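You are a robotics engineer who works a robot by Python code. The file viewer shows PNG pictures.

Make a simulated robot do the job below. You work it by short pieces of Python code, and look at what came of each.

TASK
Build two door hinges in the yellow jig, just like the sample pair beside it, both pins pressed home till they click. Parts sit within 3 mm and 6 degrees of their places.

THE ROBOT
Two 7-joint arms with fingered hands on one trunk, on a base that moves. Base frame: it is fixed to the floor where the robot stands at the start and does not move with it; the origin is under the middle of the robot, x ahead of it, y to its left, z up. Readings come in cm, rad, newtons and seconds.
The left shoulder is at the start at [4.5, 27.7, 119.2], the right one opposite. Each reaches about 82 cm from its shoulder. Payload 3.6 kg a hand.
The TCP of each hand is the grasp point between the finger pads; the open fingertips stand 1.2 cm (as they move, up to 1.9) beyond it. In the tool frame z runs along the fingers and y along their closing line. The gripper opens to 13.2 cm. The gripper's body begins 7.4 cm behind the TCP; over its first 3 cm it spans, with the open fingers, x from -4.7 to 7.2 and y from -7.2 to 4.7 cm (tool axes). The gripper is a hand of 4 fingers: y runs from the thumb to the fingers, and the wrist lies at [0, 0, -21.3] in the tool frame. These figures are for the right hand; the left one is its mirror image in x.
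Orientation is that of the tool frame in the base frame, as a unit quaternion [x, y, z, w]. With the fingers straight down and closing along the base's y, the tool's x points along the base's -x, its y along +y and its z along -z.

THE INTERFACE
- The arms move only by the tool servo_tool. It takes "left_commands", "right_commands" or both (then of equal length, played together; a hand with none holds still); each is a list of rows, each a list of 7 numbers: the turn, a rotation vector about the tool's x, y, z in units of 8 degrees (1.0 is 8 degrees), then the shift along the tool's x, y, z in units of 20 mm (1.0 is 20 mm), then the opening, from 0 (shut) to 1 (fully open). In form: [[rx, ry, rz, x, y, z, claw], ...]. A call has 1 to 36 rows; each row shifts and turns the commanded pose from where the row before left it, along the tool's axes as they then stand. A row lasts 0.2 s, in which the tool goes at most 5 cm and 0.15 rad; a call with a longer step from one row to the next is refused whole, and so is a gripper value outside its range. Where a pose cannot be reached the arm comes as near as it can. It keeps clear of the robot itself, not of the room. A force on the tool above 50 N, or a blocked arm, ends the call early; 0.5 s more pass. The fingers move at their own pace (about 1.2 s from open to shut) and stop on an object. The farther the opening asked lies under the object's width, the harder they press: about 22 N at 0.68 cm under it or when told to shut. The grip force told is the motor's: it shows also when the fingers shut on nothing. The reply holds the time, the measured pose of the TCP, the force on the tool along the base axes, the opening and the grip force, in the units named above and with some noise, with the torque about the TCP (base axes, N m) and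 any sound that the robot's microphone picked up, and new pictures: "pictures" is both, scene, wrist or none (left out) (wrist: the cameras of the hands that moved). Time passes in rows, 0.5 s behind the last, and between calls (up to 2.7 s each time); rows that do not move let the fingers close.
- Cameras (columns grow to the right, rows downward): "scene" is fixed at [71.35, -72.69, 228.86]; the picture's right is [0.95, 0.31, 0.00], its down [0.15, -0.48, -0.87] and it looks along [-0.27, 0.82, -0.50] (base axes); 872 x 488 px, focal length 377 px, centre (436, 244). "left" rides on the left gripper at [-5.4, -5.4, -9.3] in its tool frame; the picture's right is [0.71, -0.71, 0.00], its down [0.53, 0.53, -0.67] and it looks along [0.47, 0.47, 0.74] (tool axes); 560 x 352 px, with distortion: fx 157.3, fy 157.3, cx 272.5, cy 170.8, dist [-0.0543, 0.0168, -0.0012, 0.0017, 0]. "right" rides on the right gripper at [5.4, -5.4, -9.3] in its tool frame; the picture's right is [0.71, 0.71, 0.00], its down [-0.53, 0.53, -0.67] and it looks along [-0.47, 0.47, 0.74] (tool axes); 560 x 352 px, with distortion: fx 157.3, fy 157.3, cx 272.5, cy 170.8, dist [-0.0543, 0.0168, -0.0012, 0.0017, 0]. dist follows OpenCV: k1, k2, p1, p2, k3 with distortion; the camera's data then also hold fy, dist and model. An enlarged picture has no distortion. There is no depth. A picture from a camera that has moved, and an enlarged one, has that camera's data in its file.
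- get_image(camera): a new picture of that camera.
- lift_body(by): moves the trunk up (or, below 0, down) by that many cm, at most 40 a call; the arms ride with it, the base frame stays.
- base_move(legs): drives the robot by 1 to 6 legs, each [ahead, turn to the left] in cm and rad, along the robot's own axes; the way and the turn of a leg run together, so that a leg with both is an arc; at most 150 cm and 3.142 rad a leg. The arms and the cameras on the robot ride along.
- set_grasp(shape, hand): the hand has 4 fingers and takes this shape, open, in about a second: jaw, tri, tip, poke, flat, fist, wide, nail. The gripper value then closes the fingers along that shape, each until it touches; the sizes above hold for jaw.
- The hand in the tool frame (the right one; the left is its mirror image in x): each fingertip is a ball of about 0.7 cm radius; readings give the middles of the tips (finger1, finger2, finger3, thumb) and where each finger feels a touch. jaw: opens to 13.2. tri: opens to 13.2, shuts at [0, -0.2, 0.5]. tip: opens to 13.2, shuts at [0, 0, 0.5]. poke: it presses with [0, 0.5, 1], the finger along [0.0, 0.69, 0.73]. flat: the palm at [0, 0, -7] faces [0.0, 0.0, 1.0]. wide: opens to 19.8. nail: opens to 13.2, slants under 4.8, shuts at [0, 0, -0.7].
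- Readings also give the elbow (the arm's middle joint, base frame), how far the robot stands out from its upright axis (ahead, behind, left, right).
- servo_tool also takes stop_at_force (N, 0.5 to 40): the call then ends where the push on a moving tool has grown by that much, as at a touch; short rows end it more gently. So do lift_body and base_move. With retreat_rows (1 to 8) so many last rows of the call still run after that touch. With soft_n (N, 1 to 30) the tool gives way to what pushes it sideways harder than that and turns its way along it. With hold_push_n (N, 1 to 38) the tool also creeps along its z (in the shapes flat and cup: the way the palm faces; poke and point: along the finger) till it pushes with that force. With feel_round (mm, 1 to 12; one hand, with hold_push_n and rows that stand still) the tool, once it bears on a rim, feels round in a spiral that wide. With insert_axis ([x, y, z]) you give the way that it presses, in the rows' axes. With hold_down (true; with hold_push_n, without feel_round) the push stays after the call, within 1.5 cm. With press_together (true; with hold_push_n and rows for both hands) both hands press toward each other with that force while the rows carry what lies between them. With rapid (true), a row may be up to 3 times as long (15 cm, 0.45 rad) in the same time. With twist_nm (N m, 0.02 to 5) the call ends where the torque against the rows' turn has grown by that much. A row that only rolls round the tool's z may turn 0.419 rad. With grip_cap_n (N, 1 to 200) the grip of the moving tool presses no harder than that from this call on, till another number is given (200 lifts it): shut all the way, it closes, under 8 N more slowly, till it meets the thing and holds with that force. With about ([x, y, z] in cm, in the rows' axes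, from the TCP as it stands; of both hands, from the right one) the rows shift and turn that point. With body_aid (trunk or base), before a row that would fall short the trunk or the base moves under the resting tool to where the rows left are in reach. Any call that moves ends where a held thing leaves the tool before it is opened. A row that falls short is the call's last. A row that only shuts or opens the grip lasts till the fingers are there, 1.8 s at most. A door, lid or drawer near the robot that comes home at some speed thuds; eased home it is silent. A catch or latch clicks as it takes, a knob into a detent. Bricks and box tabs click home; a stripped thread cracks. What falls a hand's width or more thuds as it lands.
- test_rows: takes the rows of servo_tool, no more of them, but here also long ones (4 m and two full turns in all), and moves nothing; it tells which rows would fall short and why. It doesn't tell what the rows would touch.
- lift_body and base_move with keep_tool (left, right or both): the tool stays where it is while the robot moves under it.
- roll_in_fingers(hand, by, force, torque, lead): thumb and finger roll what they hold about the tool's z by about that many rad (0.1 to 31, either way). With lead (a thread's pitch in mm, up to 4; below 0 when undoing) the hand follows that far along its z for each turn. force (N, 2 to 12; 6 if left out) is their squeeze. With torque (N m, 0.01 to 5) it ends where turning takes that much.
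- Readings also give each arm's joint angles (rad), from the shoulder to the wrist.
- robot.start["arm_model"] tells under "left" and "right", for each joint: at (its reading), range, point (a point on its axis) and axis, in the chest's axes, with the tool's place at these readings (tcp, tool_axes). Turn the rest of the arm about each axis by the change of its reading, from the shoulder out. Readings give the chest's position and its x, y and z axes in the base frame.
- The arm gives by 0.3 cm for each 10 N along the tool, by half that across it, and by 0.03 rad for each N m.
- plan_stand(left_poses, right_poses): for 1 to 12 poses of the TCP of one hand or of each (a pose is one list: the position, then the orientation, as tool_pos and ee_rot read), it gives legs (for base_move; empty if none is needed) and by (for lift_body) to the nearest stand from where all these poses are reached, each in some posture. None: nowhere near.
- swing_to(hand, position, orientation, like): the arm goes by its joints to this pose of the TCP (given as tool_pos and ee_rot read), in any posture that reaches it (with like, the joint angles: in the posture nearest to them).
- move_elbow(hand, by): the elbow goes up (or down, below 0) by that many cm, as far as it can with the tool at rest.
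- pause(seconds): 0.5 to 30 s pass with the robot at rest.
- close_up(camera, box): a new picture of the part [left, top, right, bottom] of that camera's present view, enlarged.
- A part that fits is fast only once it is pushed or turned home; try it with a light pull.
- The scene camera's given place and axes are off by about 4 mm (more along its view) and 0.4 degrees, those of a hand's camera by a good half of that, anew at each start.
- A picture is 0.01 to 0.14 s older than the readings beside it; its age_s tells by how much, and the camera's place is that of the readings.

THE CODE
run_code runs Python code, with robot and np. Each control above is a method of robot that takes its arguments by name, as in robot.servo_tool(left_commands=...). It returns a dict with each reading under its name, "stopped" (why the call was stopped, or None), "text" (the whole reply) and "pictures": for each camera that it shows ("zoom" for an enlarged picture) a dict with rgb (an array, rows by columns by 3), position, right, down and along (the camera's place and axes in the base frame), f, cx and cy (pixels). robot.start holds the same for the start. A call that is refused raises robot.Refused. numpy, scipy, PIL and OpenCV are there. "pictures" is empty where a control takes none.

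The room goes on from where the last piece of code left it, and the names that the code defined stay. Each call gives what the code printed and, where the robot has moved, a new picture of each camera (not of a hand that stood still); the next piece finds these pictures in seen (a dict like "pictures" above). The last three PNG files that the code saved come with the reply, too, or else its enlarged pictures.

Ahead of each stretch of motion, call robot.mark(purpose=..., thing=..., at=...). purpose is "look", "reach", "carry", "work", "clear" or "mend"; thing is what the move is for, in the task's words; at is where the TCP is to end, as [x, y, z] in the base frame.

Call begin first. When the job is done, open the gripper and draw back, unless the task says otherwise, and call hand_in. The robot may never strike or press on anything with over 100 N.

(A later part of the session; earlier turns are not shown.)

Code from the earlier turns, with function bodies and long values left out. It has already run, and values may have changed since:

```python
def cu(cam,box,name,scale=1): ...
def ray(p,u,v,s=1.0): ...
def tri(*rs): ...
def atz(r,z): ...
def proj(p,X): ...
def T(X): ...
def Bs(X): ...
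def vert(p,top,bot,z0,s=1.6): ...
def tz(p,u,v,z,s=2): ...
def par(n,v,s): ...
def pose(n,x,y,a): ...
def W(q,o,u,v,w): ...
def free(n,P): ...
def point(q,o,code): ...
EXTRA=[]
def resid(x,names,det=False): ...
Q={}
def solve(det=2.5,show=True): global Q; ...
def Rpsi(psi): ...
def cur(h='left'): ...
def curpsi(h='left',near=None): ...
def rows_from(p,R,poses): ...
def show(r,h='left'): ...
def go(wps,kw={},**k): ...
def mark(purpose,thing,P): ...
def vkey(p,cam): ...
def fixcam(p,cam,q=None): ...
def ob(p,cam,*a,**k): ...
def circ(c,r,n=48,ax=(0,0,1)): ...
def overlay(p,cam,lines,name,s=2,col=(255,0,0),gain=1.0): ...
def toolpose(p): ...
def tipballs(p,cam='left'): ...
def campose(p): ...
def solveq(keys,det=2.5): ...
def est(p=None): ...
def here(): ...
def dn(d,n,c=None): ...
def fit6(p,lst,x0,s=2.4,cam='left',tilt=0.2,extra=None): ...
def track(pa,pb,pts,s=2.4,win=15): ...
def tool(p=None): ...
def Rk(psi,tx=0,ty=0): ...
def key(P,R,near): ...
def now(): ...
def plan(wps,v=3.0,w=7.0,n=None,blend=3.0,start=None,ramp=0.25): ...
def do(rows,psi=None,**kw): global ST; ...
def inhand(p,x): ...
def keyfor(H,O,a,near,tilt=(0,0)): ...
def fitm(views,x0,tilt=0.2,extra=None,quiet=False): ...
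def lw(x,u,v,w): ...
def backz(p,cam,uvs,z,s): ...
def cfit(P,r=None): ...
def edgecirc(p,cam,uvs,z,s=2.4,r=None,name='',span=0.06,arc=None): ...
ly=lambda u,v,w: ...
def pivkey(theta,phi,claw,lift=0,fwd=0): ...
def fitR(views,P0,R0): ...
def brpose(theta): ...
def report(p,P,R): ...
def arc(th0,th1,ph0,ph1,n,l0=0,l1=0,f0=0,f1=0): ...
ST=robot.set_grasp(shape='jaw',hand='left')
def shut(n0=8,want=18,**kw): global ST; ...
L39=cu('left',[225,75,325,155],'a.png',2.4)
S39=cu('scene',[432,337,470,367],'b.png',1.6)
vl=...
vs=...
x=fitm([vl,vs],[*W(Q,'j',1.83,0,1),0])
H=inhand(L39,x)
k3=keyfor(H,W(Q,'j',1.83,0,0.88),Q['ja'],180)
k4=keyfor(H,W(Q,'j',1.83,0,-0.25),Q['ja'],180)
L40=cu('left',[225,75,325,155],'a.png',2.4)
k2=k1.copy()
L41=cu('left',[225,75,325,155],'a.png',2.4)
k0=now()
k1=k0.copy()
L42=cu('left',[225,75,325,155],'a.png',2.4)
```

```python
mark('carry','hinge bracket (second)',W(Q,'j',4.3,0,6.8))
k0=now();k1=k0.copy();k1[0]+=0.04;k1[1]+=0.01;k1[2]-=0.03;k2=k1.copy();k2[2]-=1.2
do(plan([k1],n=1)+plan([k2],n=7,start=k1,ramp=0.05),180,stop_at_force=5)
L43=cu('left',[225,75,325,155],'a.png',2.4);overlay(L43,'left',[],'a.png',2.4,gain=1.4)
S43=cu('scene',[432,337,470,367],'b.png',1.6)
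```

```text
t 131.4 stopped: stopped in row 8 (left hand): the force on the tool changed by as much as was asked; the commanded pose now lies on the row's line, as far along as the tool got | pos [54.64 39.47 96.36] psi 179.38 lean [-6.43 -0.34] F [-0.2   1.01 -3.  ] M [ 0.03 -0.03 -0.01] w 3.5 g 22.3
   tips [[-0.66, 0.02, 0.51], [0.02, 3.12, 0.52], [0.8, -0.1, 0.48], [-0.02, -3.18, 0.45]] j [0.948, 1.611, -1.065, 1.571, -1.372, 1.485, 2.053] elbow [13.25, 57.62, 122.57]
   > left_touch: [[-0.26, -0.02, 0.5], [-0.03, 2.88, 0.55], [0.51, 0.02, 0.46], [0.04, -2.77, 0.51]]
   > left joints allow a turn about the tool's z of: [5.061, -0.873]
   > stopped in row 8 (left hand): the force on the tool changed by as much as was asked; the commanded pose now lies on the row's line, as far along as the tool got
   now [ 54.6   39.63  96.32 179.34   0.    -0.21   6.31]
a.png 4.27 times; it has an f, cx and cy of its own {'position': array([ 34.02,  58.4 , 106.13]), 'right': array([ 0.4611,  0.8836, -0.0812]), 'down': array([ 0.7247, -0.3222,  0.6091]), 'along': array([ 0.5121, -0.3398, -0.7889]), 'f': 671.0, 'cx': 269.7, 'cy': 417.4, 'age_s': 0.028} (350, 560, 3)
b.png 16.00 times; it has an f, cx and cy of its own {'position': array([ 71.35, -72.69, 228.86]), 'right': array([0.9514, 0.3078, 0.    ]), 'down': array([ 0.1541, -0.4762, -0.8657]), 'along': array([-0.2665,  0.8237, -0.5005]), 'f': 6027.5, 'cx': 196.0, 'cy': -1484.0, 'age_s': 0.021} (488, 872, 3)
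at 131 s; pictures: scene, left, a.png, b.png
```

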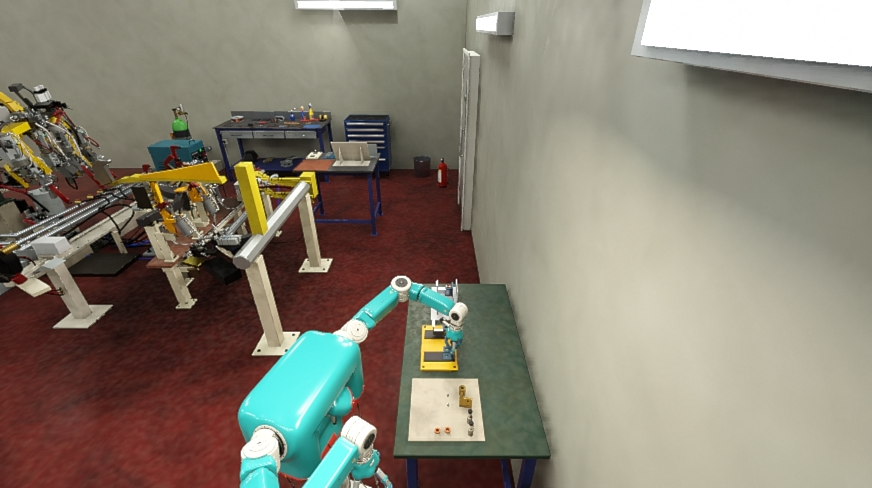

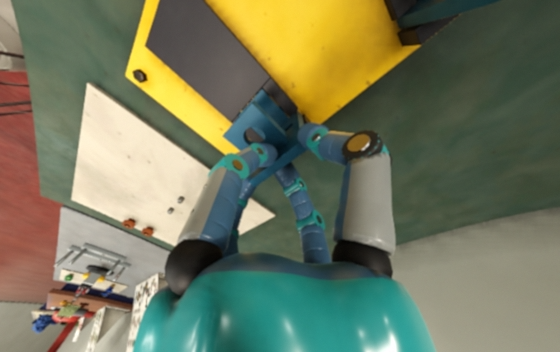

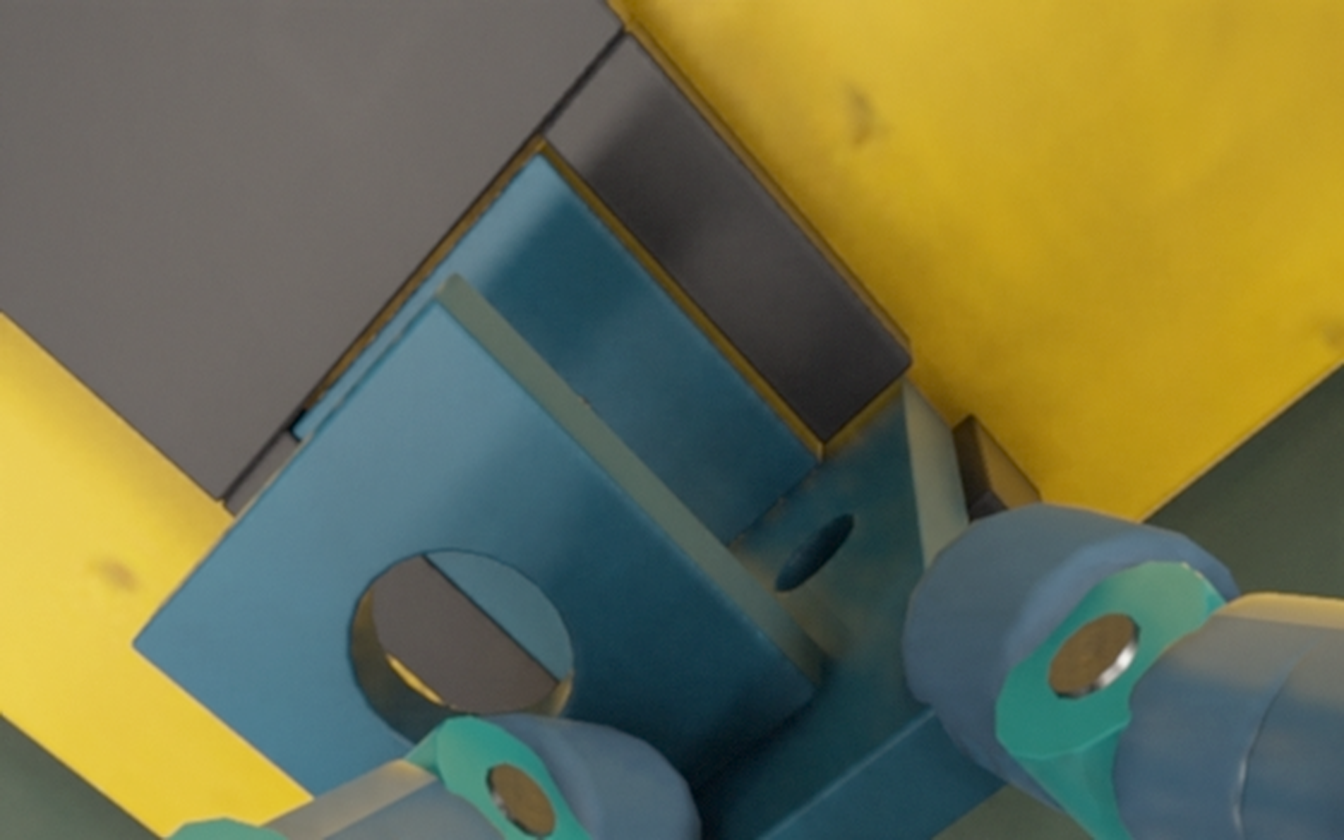

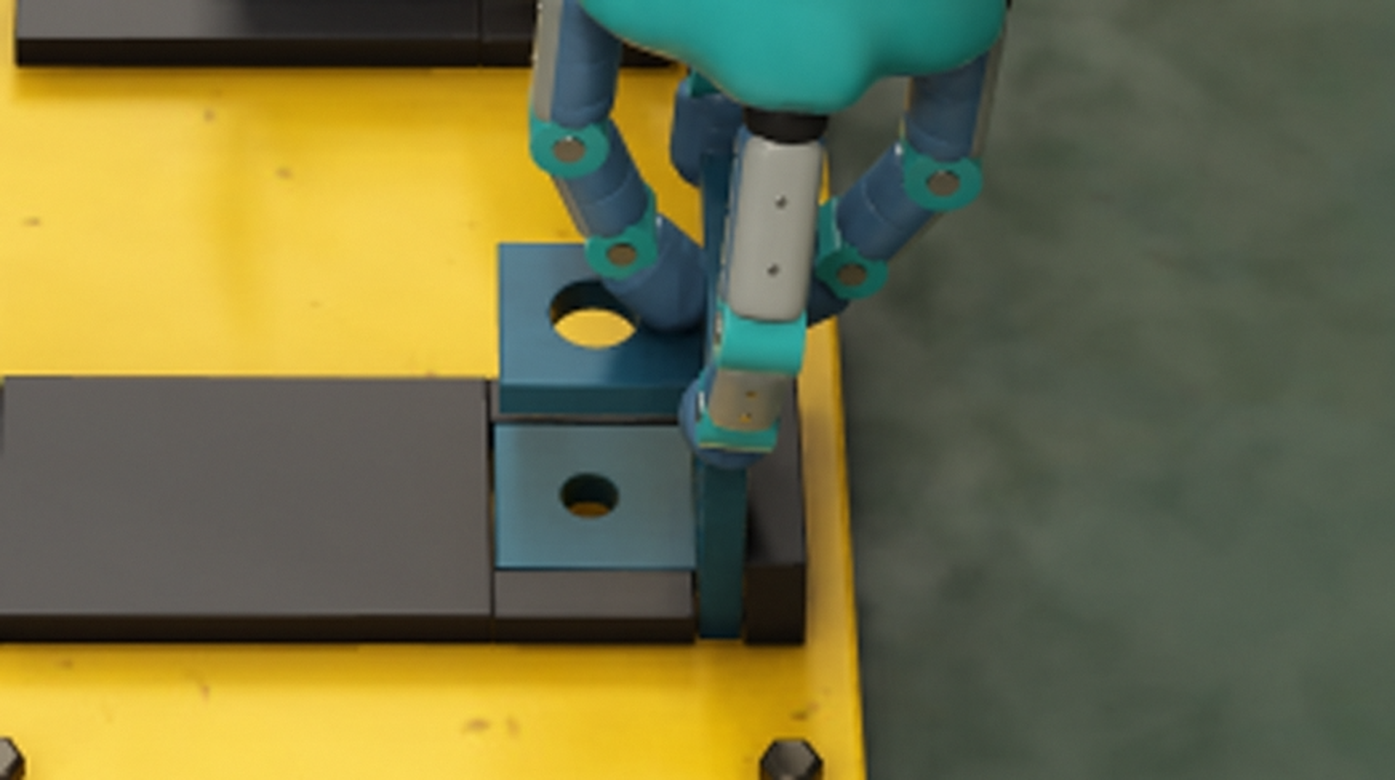

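```python
k0=now();k0[4]=0.5
gg=W(Q,'g',-2.68,0,0);pg=np.degrees(Q['ga'])+90;print(gg,pg)
mark('clear','hinge bracket (near nest)',(k0[0],k0[1],99))
do([[0,0,0,0,0,0,0.5]]+dn(0,1,0.5)+plan([(k0[0]+0.2,k0[1],99.2,k0[3],0.5,k0[5],k0[6]*0.6)],n=3,start=k0,ramp=0.3),179)
L44=cu('left',[200,70,350,210],'a.png',2.4);overlay(L44,'left',[],'a.png',2.4,gain=1.4)
mark('reach','gold leaf',(gg[0],gg[1],91.6))
k0=now()
go([(k0[0]+0.5,k0[1]-4,100,177,0.58),(gg[0],gg[1]+1.5,99.5,pg,0.67),(gg[0],gg[1],97.2,pg,0.67)],v=3.0)
L45=cu('left',[180,50,370,210],'b.png',2.4);overlay(L45,'left',[],'b.png',2.4,gain=1.3)
S45=cu('scene',[432,337,470,367],'c.png',1.6)
```

```text
[57.84191426 16.71961743 88.72345847] 169.9520626699569
t 133.7 stopped: None | pos [54.67 39.4  99.11] psi 179.35 lean [-3.77 -0.31] F [-0.6   0.09 -0.9 ] M [0.01 0.03 0.  ] w 6.58 g 0.1
   tips [[-3.97, 0.04, 0.54], [-0.05, 3.95, 0.44], [4.0, -0.01, 0.51], [0.04, -4.0, 0.52]] j [0.976, 1.655, -1.033, 1.609, -1.367, 1.499, 2.07] elbow [12.76, 57.82, 123.61]
   > left joints allow a turn about the tool's z of: [5.061, -0.873]
   now [ 54.77  39.38  99.14 179.33   0.5   -0.38   3.72]
a.png 2.44 times; it has an f, cx and cy of its own {'position': array([ 33.83,  58.11, 108.73]), 'right': array([ 0.464 ,  0.8844, -0.0511]), 'down': array([ 0.6974, -0.3291,  0.6368]), 'along': array([ 0.5463, -0.3311, -0.7694]), 'f': 383.4, 'cx': 274.3, 'cy': 252.6, 'age_s': 0.028} (350, 560, 3)
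t 136.7 stopped: None | pos [57.79 16.78 97.22] psi 169.98 lean [-0.17  0.28] F [-0.25  0.19 -0.5 ] M [0.01 0.02 0.04] w 8.79 g 0.1
   tips [[-5.08, -0.03, 0.65], [0.02, 4.99, 0.52], [5.06, -0.03, 0.57], [-0.07, -5.16, 0.48]] j [1.197, 1.131, -1.065, 1.604, -1.599, 1.592, 2.421] elbow [26.01, 50.33, 118.17]
   > left joints allow a turn about the tool's z of: [5.411, -0.524]
   now [ 57.81  16.9   96.99 169.98   0.67   0.19   0.24]
b.png 2.11 times; it has an f, cx and cy of its own {'position': array([ 43.79,  38.44, 106.33]), 'right': array([ 0.6031,  0.7977, -0.0015]), 'down': array([ 0.5967, -0.4499,  0.6645]), 'along': array([ 0.5294, -0.4017, -0.7473]), 'f': 332.4, 'cx': 275.4, 'cy': 264.9, 'age_s': 0.029} (350, 560, 3)
c.png 16.00 times; it has an f, cx and cy of its own {'position': array([ 71.35, -72.69, 228.86]), 'right': array([0.9514, 0.3078, 0.    ]), 'down': array([ 0.1541, -0.4762, -0.8657]), 'along': array([-0.2665,  0.8237, -0.5005]), 'f': 6027.5, 'cx': 196.0, 'cy': -1484.0, 'age_s': 0.022} (488, 872, 3)
at 137 s; pictures: scene, left, a.png, b.png, c.png
```

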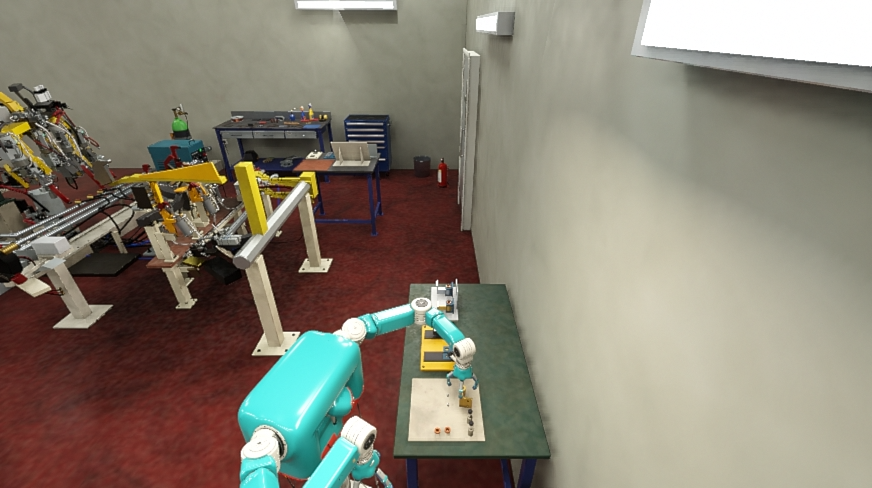

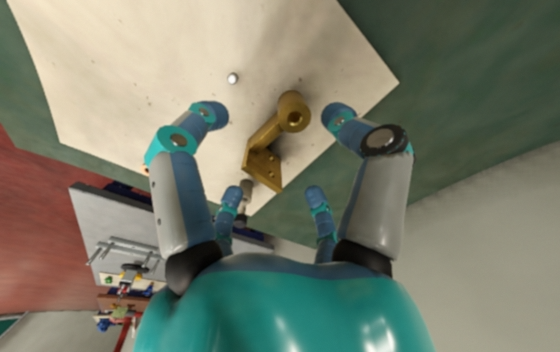

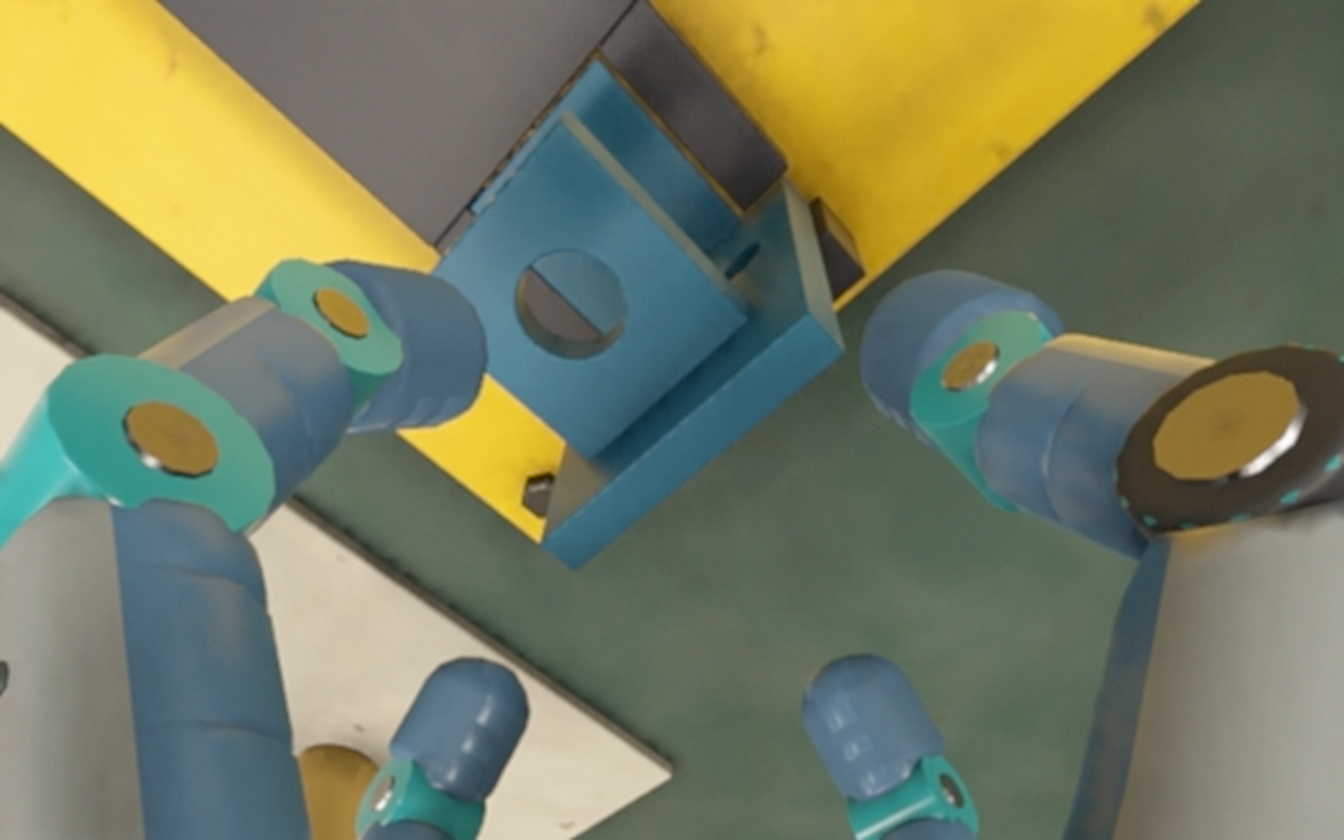

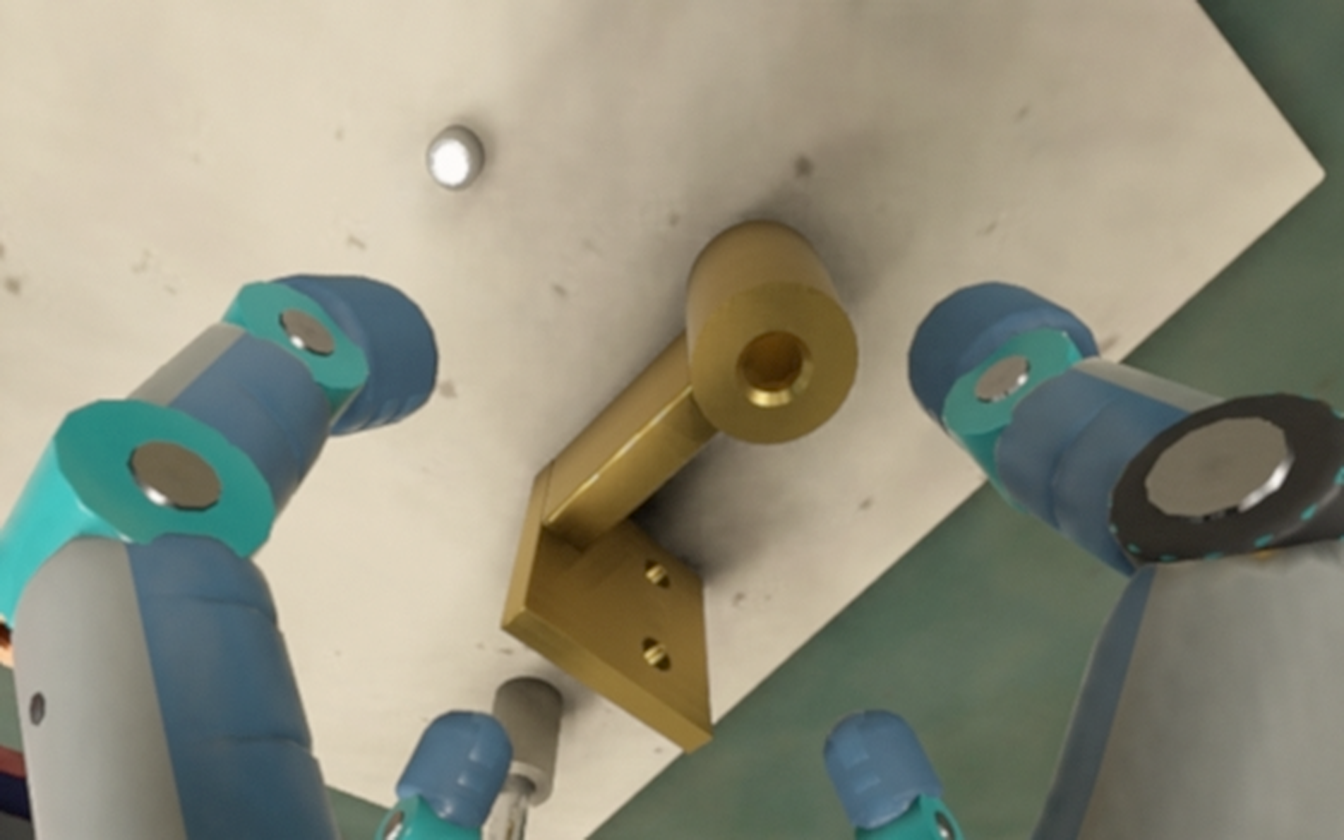

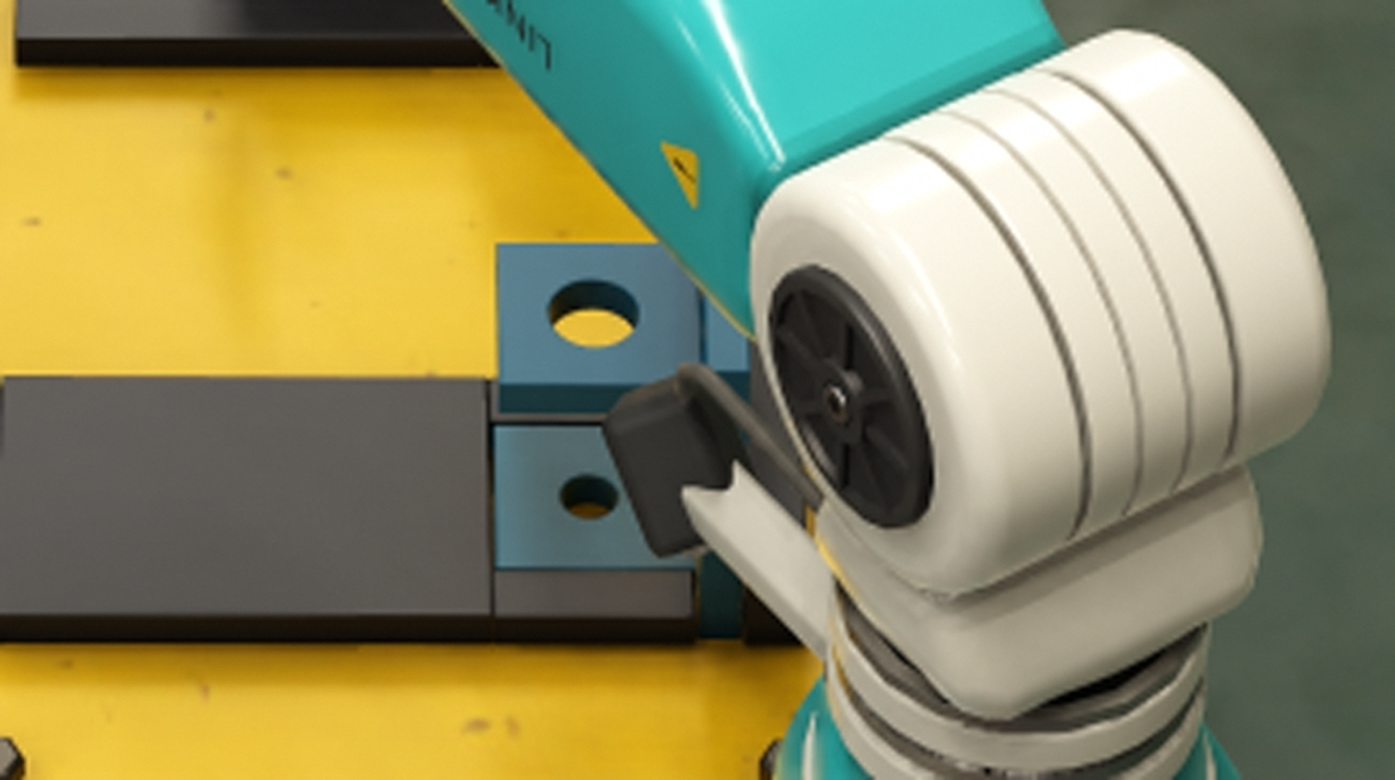

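```python
pose('n',52.15,39.65,-0.01);par('nz',89.48,1);EXTRA.append(lambda q:(q['nz']-q['zj'])/0.01)
ob(L44,'left',2.4,'n',[('-ef,ew,eh',561,123),('0,0,eh',571,304),('eb,pw,ph',809,315),('eb+pt,pw,ph',845,350),('eb+pt,-pw,ph',575,570),('eb,-pw,ph',542,543),('-ef,-ew,et',471,209),('eb,ew,eh',748,316),('eb,-ew,eh',589,459)])
ob(L44,'left',2.4,'j',[('0,-padw,padh',435,247),('raill,railin,padh',745,212),('raill,padw,padh',788,169),('0,railin,padh',598,49)])
ob(S45,'scene',1.6,'n',[('-ef,ew,eh',496,243),('-ef,-ew,eh',500,384),('-ef,-ew,eh-et',500,412),('0,0,eh',594,314),('0,0,et',589,497),('-ef,ew,et',494,425)])
gl=[('0,0,lbh',773,368),('-lx,lat,lah',543,523),('-lx,-lat,lah',581,550),('-lx,-lpw,0',703,574),('-lx,lat,lph',524,609),('-lx-lpt,lat,lph',502,628),('-lx,-lpw,lph',712,737),('-lx-lpt,-lpw,lph',689,754),('-lx-lpt,lat,0',536,476)]
ob(L45,'left',2.4,'g',gl);ob(L45,'left',2.4,None,[('k1',453,163)])
solveq(['z','j','n','g','l'])
x=fitm([(L45,'left',2.4,2,gl)],[Q['gx'],Q['gy'],Q['zt'],Q['ga']],tilt=0.003)
gg=x[:3]-2.68*np.array([np.cos(x[5]),np.sin(x[5]),0]);pg=np.degrees(x[5])+90;print(gg,pg)
do(plan([(gg[0],gg[1],gg[2]+6.5,pg,0.66),(gg[0],gg[1],gg[2]+2.8,pg,0.66)],v=1.4,blend=0.5),pg,stop_at_force=5)
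if ST['stopped'] is None:
    ok=shut(18)
    L46=cu('left',[180,60,370,220],'a.png',2.4);overlay(L46,'left',[],'a.png',2.4,gain=1.5)
    if ok:
        mark('carry','gold leaf',(46.3,42.8,93.0))
        do(dn(-0.8,2)+dn(0,2),pg)
        L47=cu('left',[180,60,370,220],'b.png',2.4);overlay(L47,'left',[],'b.png',2.4,gain=1.5)
```

```text
left b2 eb,ew,eh [2.1 2.1]
   left b2 eb,pw,ph [-2.3 -1.3]
   left j 0,sp-railin,padh [-1.8  2.4]
   left g -lx,-lpw,0 [-0.1  2.9]
leftt0=-0.191 leftr0=0.000 leftt1=-0.217 leftr1=0.001 leftt2=0.103 leftr2=0.000 lbr=1.400 lbh=3.743 lah=2.863 lat=0.542 lx=6.037 lpt=0.719 lph=5.725 lpw=4.782 zt=88.722 zj=89.500 jx=50.311 jy=39.683 ja=-0.008 gx=58.308 gy=19.370 ga=1.397 nx=52.150 ny=39.632 na=-0.009 nz=89.501
origin [58.282 19.368 88.699] rx,ry,yaw [ 0.14  0.06 80.29] sd [0.04 0.04 0.06] [0.16 0.15 0.28] 
  res [ 0.5 -0.4 -0.8  0.3 -1.   1.   0.1  2.6  0.3 -0.9 -0.1 -0.4  0.5 -0.3  0.4 -1.4  0.1  0.2  0.8  0.4]
[57.82984177 16.72596681 88.69903813] 170.29187401339942
t 139.4 stopped: None | pos [57.9  16.66 91.65] psi 169.98 lean [ 0.14 -0.39] F [ 0.03  0.41 -0.8 ] M [-0.02  0.01  0.03] w 8.83 g 0.1
   tips [[-5.04, -0.04, 0.64], [0.02, 4.99, 0.52], [5.1, 0.01, 0.49], [-0.07, -5.16, 0.48]] j [1.114, 1.091, -1.098, 1.587, -1.672, 1.489, 2.417] elbow [26.01, 49.93, 115.59]
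   > left joints allow a turn about the tool's z of: [5.411, -0.524]
   now [ 57.86  16.52  91.71 170.02   0.66  -0.36  -0.12]
t 143.6 stopped: None | pos [57.93 16.55 91.55] psi 169.98 lean [ 0.14 -0.39] F [0.97 1.05 0.5 ] M [ 0.03  0.03 -0.01] w 5.31 g 22.0
   tips [[-1.08, -0.05, 0.49], [0.09, 4.42, 0.56], [0.78, 0.03, 0.42], [0.02, -4.63, 0.57]] j [1.114, 1.089, -1.1, 1.581, -1.672, 1.487, 2.412] elbow [26.01, 49.93, 115.59]
   > left_mean force: [0.04, -0.18, -0.04]
   > left_touch: [[-0.67, -0.01, 0.53], [0.07, 3.96, 0.51], [0.56, -0.05, 0.36], [-0.14, -4.14, 0.48]]
   > right_mean force: [0.17, -0.01, 0.07]
   > left joints allow a turn about the tool's z of: [5.411, -0.524]
a.png 2.12 times; it has an f, cx and cy of its own {'position': array([ 43.97,  38.36, 100.86]), 'right': array([ 0.6033,  0.7975, -0.0005]), 'down': array([ 0.5904, -0.4462,  0.6726]), 'along': array([ 0.5361, -0.4061, -0.74  ]), 'f': 333.2, 'cx': 275.3, 'cy': 242.9, 'age_s': 0.041} (350, 560, 3)
t 144.7 stopped: None | pos [57.93 16.57 92.46] psi 169.98 lean [ 0.17 -0.28] F [ 0.44 -0.25 -4.3 ] M [ 0.02  0.03 -0.01] w 5.29 g 21.6
   tips [[-1.08, -0.05, 0.49], [0.09, 4.42, 0.56], [0.78, 0.03, 0.42], [0.02, -4.63, 0.57]] j [1.126, 1.098, -1.093, 1.59, -1.662, 1.504, 2.417] elbow [26.19, 50.25, 115.96]
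   > left_mean force: [0.05, -0.46, -5.03]
   > left_touch: [[-0.69, 0.01, 0.52], [0.04, 4.01, 0.51], [0.5, 0.0, 0.39], [-0.08, -4.16, 0.48]]
   > right_mean force: [0.0, -0.16, -0.27]
   > left joints allow a turn about the tool's z of: [5.411, -0.524]
   now [ 57.99  16.63  92.44 169.95   0.    -0.28  -0.11]
b.png 2.12 times; it has an f, cx and cy of its own {'position': array([ 43.97,  38.29, 101.7 ]), 'right': array([ 0.6035,  0.7974, -0.0012]), 'down': array([ 0.5909, -0.4462,  0.6721]), 'along': array([ 0.5353, -0.4063, -0.7404]), 'f': 333.2, 'cx': 275.3, 'cy': 242.9, 'age_s': 0.038} (350, 560, 3)
at 145 s; pictures: scene, left, a.png, b.png
```

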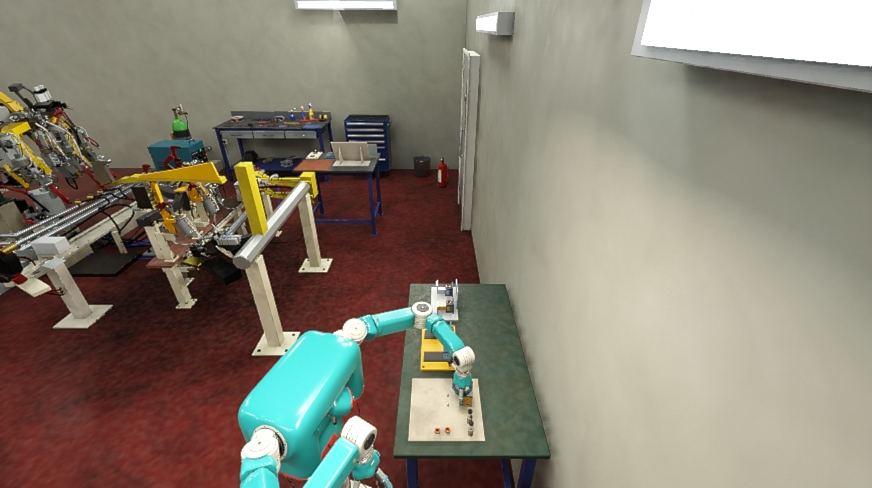

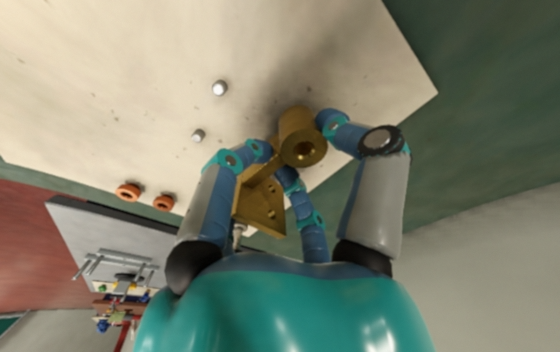

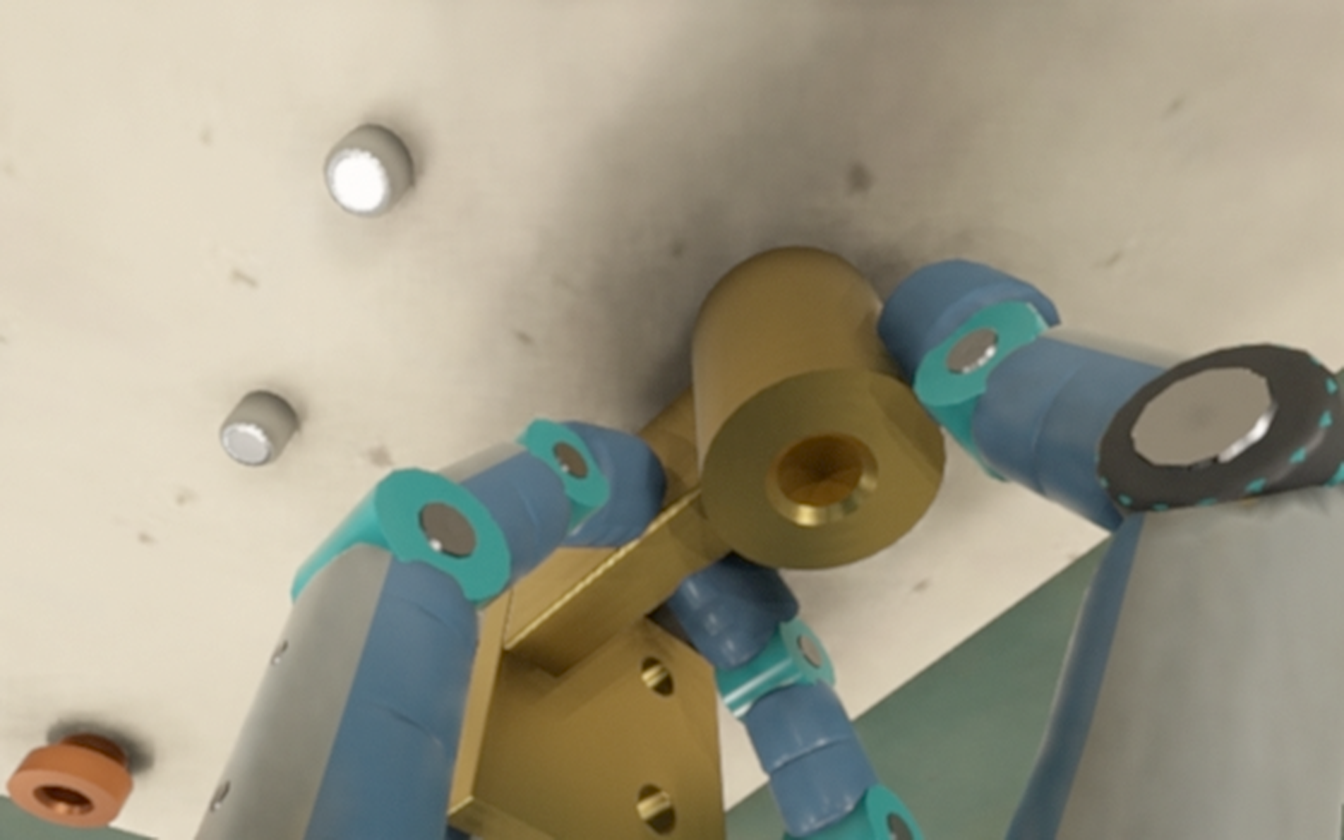

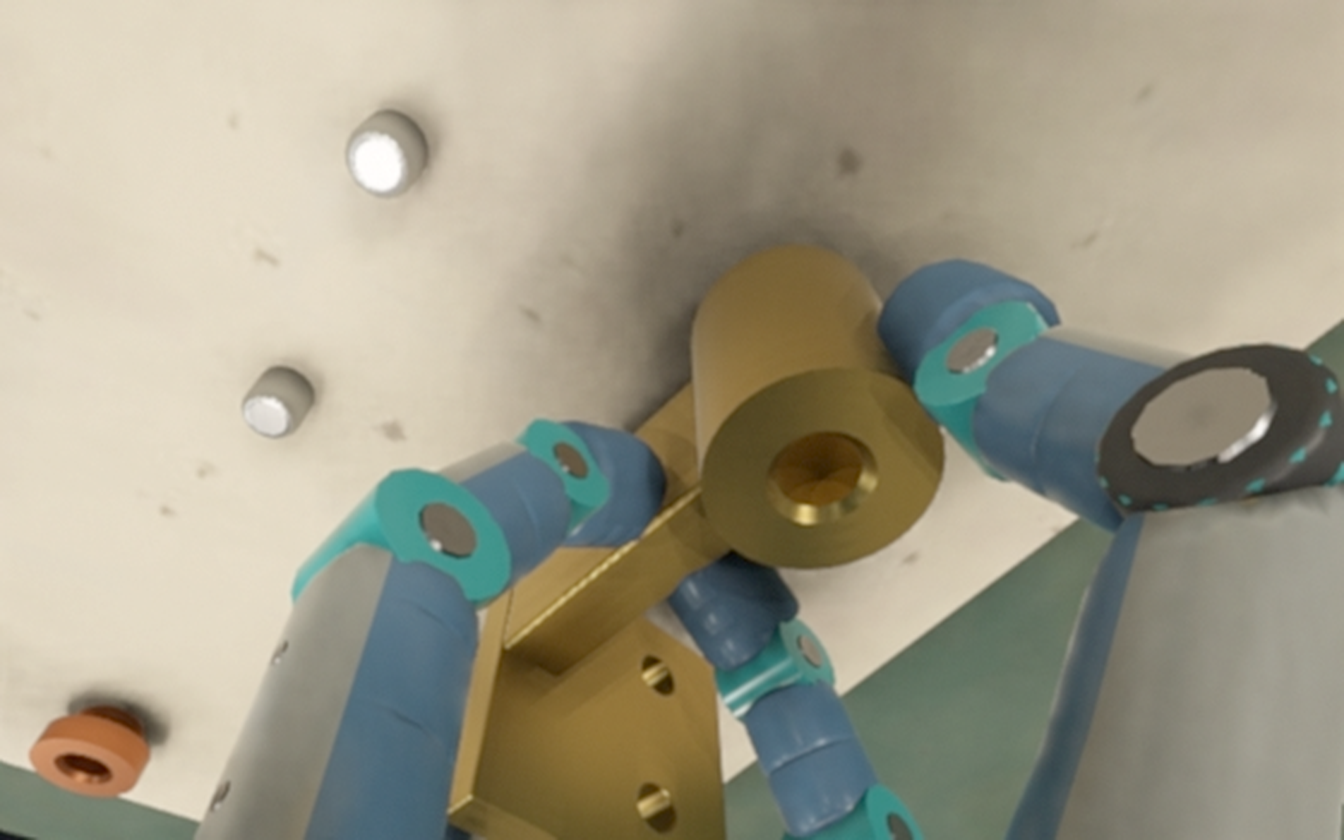

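```python
x=fitm([(L46,'left',2.4,2,[('0,0,lbh',821,478),('-lx,lat,lah',503,649),('-lx,-lat,lah',557,676),('-lx,-lpw,0',717,669),('-lx,lat,lph',470,796),('-lx-lpt,lat,lph',447,812)])],[Q['gx'],Q['gy'],Q['zt'],Q['ga']],tilt=0.003)
H=inhand(L46,x);print(H[0])
k=keyfor(H,W(Q,'j',-1.45,3.1,0.8+1.0),Q['ja'],90);print(k)
k0=now()
wps=[(k0[0],k0[1],98.5,k0[3],0),(k[0]-0.8,k[1]-6,101,k[3]+10,0),(k[0]-0.5,k[1]+0.3,100.5,k[3],0),(k[0]-0.2,k[1]+0.15,97,k[3],0,k[5],k[6]),k]
rows=plan(wps,v=2.3,ramp=0.25);print(len(rows),robot.test_rows(left_commands=rows)['text'])
mark('carry','gold leaf',(k[0],k[1],k[2]-1.0))
do(rows,90)
L48=cu('left',[180,20,400,220],'a.png',2.4);overlay(L48,'left',[],'a.png',2.4,gain=1.3)
S48=cu('scene',[425,330,470,370],'b.png',1.6)
```

```text
origin [58.357 19.372 88.654] rx,ry,yaw [-0.03 -0.15 80.95] sd [0.03 0.04 0.04] [0.16 0.15 0.28] 
  res [-0.3  0.3  0.6 -1.5 -0.9  0.1 -0.5 -1.1  2.  -0.2 -1.1  1.9 -0.2 -0.9]
[-0.14649205 -2.70945552  2.93636738]
[46.18627853 42.71838564 94.24831261 88.56581578  0.         -0.04907974  0.24971718]
22 every row is in reach
left fingertips at the last pose, as now bent (base frame): [[30.3, 55.8, 93.8], [26.4, 53.5, 93.8], [30.8, 54.0, 93.9], [35.0, 56.1, 93.8]]
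t 149.5 stopped: None | pos [45.9  42.75 94.22] psi 88.91 lean [0. 0.] F [ 0.56  0.76 -5.8 ] M [ 0.03 -0.02 -0.02] w 5.26 g 21.8
   tips [[-1.08, -0.05, 0.49], [0.09, 4.42, 0.56], [0.74, 0.02, 0.48], [0.02, -4.63, 0.57]] j [0.806, 1.962, -1.196, 1.986, -1.365, 1.087, 0.524] elbow [4.88, 57.53, 128.78]
   > left_touch: [[-0.72, -0.07, 0.49], [0.0, 4.05, 0.54], [0.47, 0.0, 0.49], [-0.12, -4.2, 0.51]]
   > left joints allow a turn about the tool's z of: [3.491, -2.443]
   now [45.86 42.73 94.25 88.83  0.    0.17  0.04]
a.png 1.68 times; it has an f, cx and cy of its own {'position': array([ 34.09,  61.44, 103.56]), 'right': array([ 0.881 , -0.4732, -0.0026]), 'down': array([-0.3509, -0.657 ,  0.6673]), 'along': array([-0.3174, -0.5869, -0.7448]), 'f': 264.6, 'cx': 250.3, 'cy': 264.3, 'age_s': 0.039} (350, 560, 3)
b.png 12.20 times; it has an f, cx and cy of its own {'position': array([ 71.35, -72.69, 228.86]), 'right': array([0.9514, 0.3078, 0.    ]), 'down': array([ 0.1541, -0.4762, -0.8657]), 'along': array([-0.2665,  0.8237, -0.5005]), 'f': 4596.0, 'cx': 295.7, 'cy': -1049.2, 'age_s': 0.032} (488, 872, 3)
at 149 s; pictures: scene, left, a.png, b.png
```

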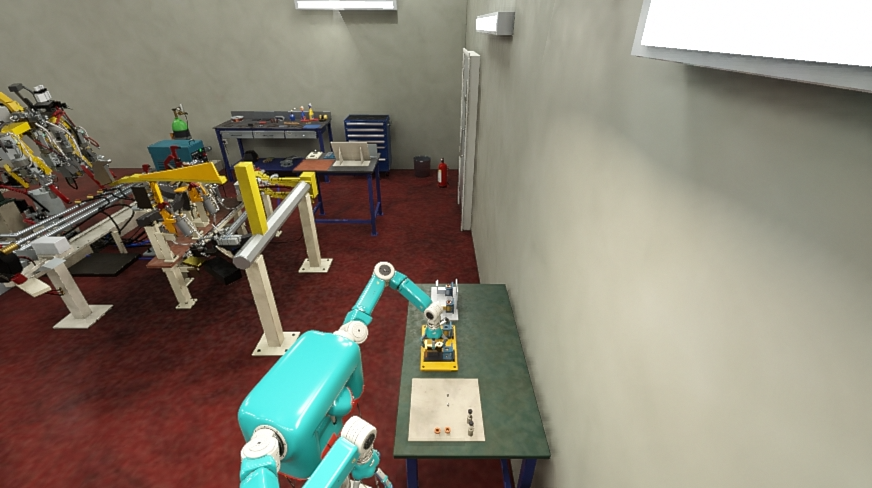

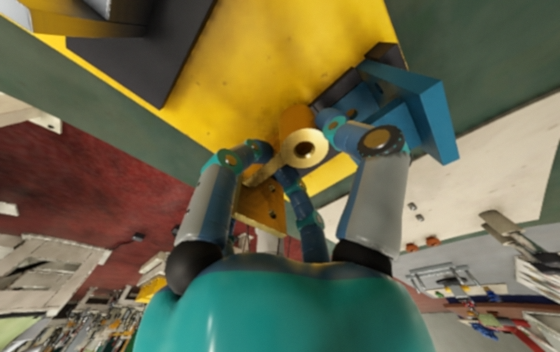

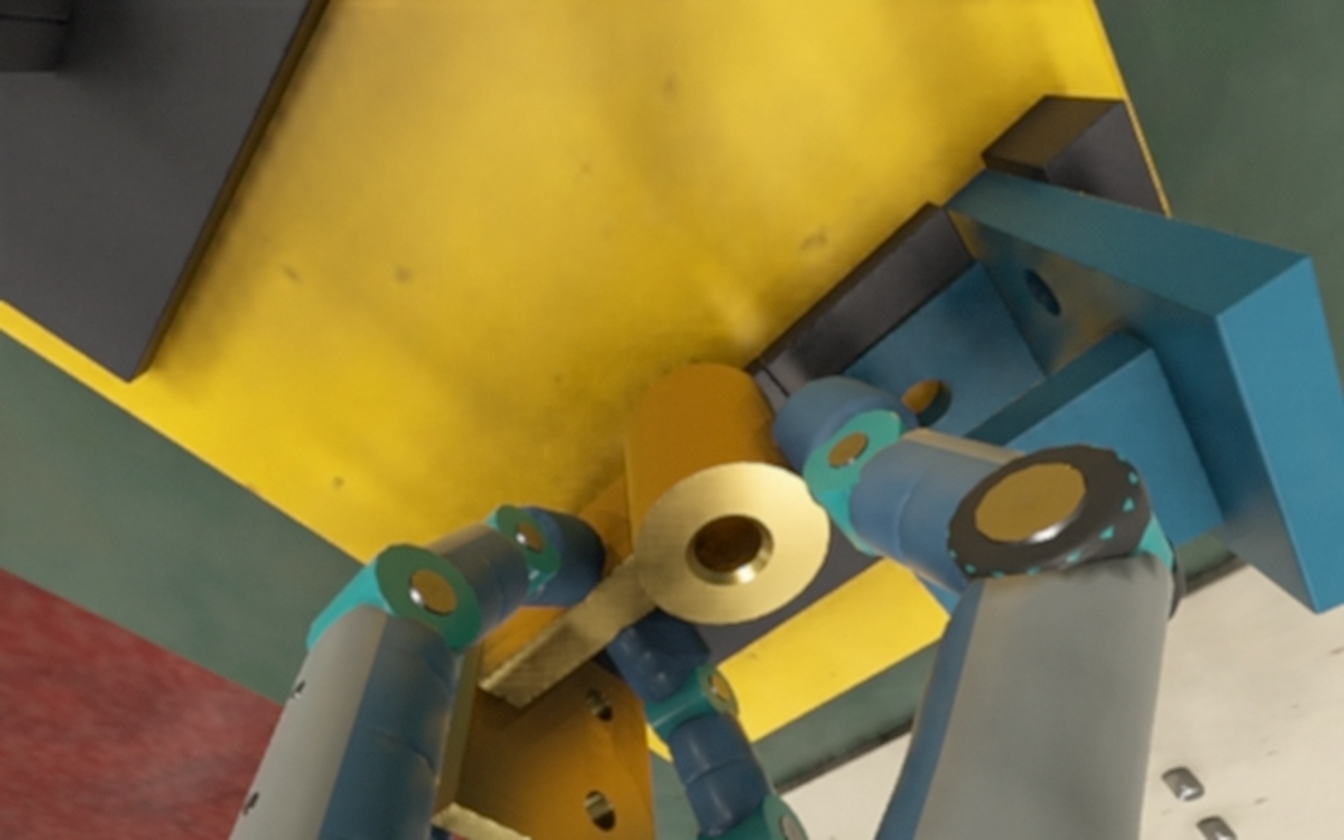

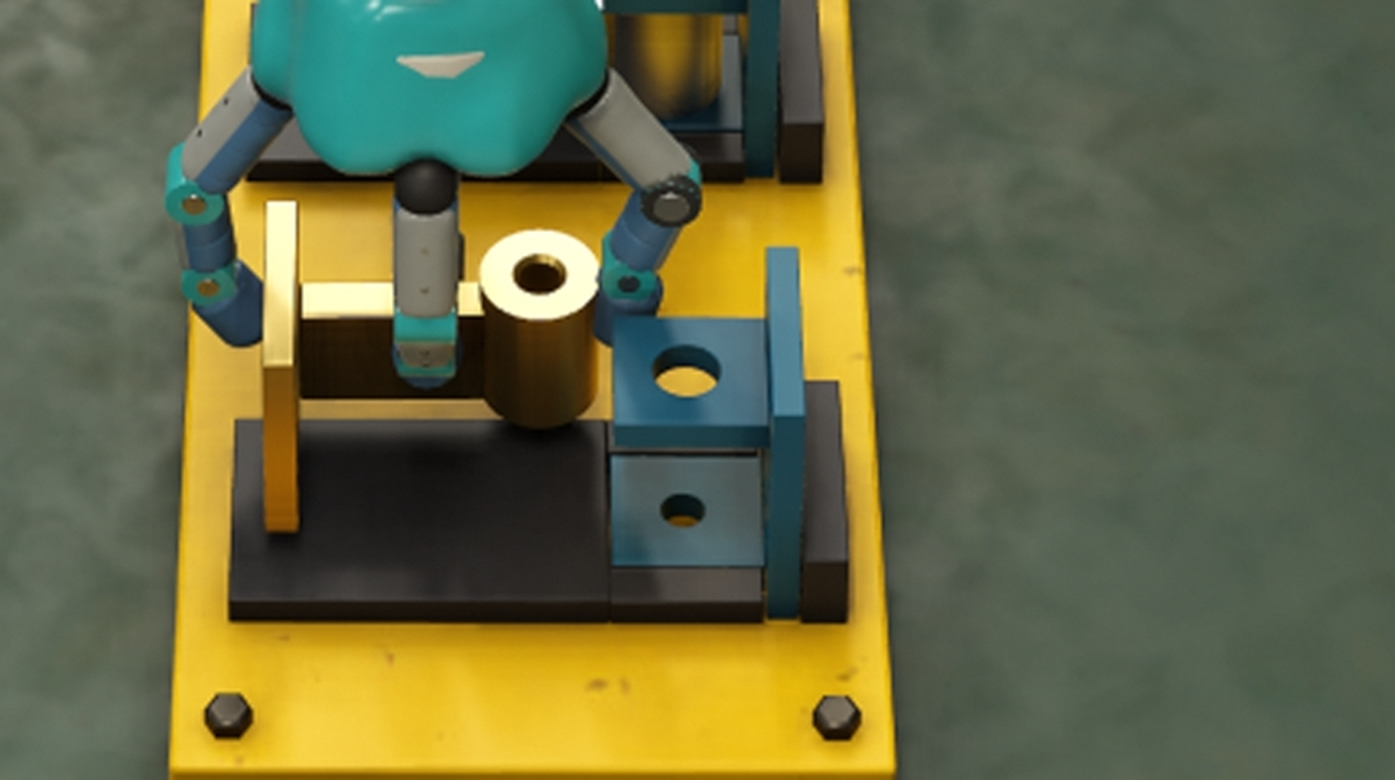

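```python
k0=now();k1=k0.copy();k1[2]-=0.65;k1[0]+=0.3;k1[1]+=0.05;k2=k1.copy();k2[2]-=0.75
do(plan([k1],n=2)+plan([k2],n=5,start=k1,ramp=0.05),90,stop_at_force=5)
L49=cu('left',[180,20,400,220],'a.png',2.4);overlay(L49,'left',[],'a.png',2.4,gain=1.3)
S49=cu('scene',[425,330,470,370],'b.png',1.6)
```

```text
t 151.5 stopped: stopped in row 7 (left hand): the force on the tool changed by as much as was asked; the commanded pose now lies on the row's line, as far along as the tool got | pos [46.34 42.76 93.27] psi 88.91 lean [-0.16  0.03] F [ 0.22  0.35 -3.2 ] M [-0.03  0.04 -0.01] w 5.26 g 22.5
   tips [[-1.08, -0.05, 0.49], [0.09, 4.42, 0.56], [0.74, 0.02, 0.48], [0.02, -4.63, 0.57]] j [0.794, 1.936, -1.201, 1.965, -1.379, 1.073, 0.524] elbow [5.24, 57.95, 128.25]
   > left_touch: [[-0.7, -0.01, 0.49], [0.01, 4.01, 0.5], [0.46, -0.02, 0.48], [-0.07, -4.17, 0.47]]
   > left joints allow a turn about the tool's z of: [3.491, -2.443]
   > stopped in row 7 (left hand): the force on the tool changed by as much as was asked; the commanded pose now lies on the row's line, as far along as the tool got
   now [46.21 42.79 93.07 88.81  0.    0.14  0.03]
a.png 1.68 times; it has an f, cx and cy of its own {'position': array([ 34.4 ,  61.6 , 102.38]), 'right': array([ 0.8808, -0.4735, -0.0022]), 'down': array([-0.3514, -0.6566,  0.6674]), 'along': array([-0.3175, -0.5871, -0.7447]), 'f': 264.6, 'cx': 250.3, 'cy': 264.3, 'age_s': 0.026} (350, 560, 3)
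b.png 12.20 times; it has an f, cx and cy of its own {'position': array([ 71.35, -72.69, 228.86]), 'right': array([0.9514, 0.3078, 0.    ]), 'down': array([ 0.1541, -0.4762, -0.8657]), 'along': array([-0.2665,  0.8237, -0.5005]), 'f': 4596.0, 'cx': 295.7, 'cy': -1049.2, 'age_s': 0.019} (488, 872, 3)
at 151 s; pictures: scene, left, a.png, b.png
```

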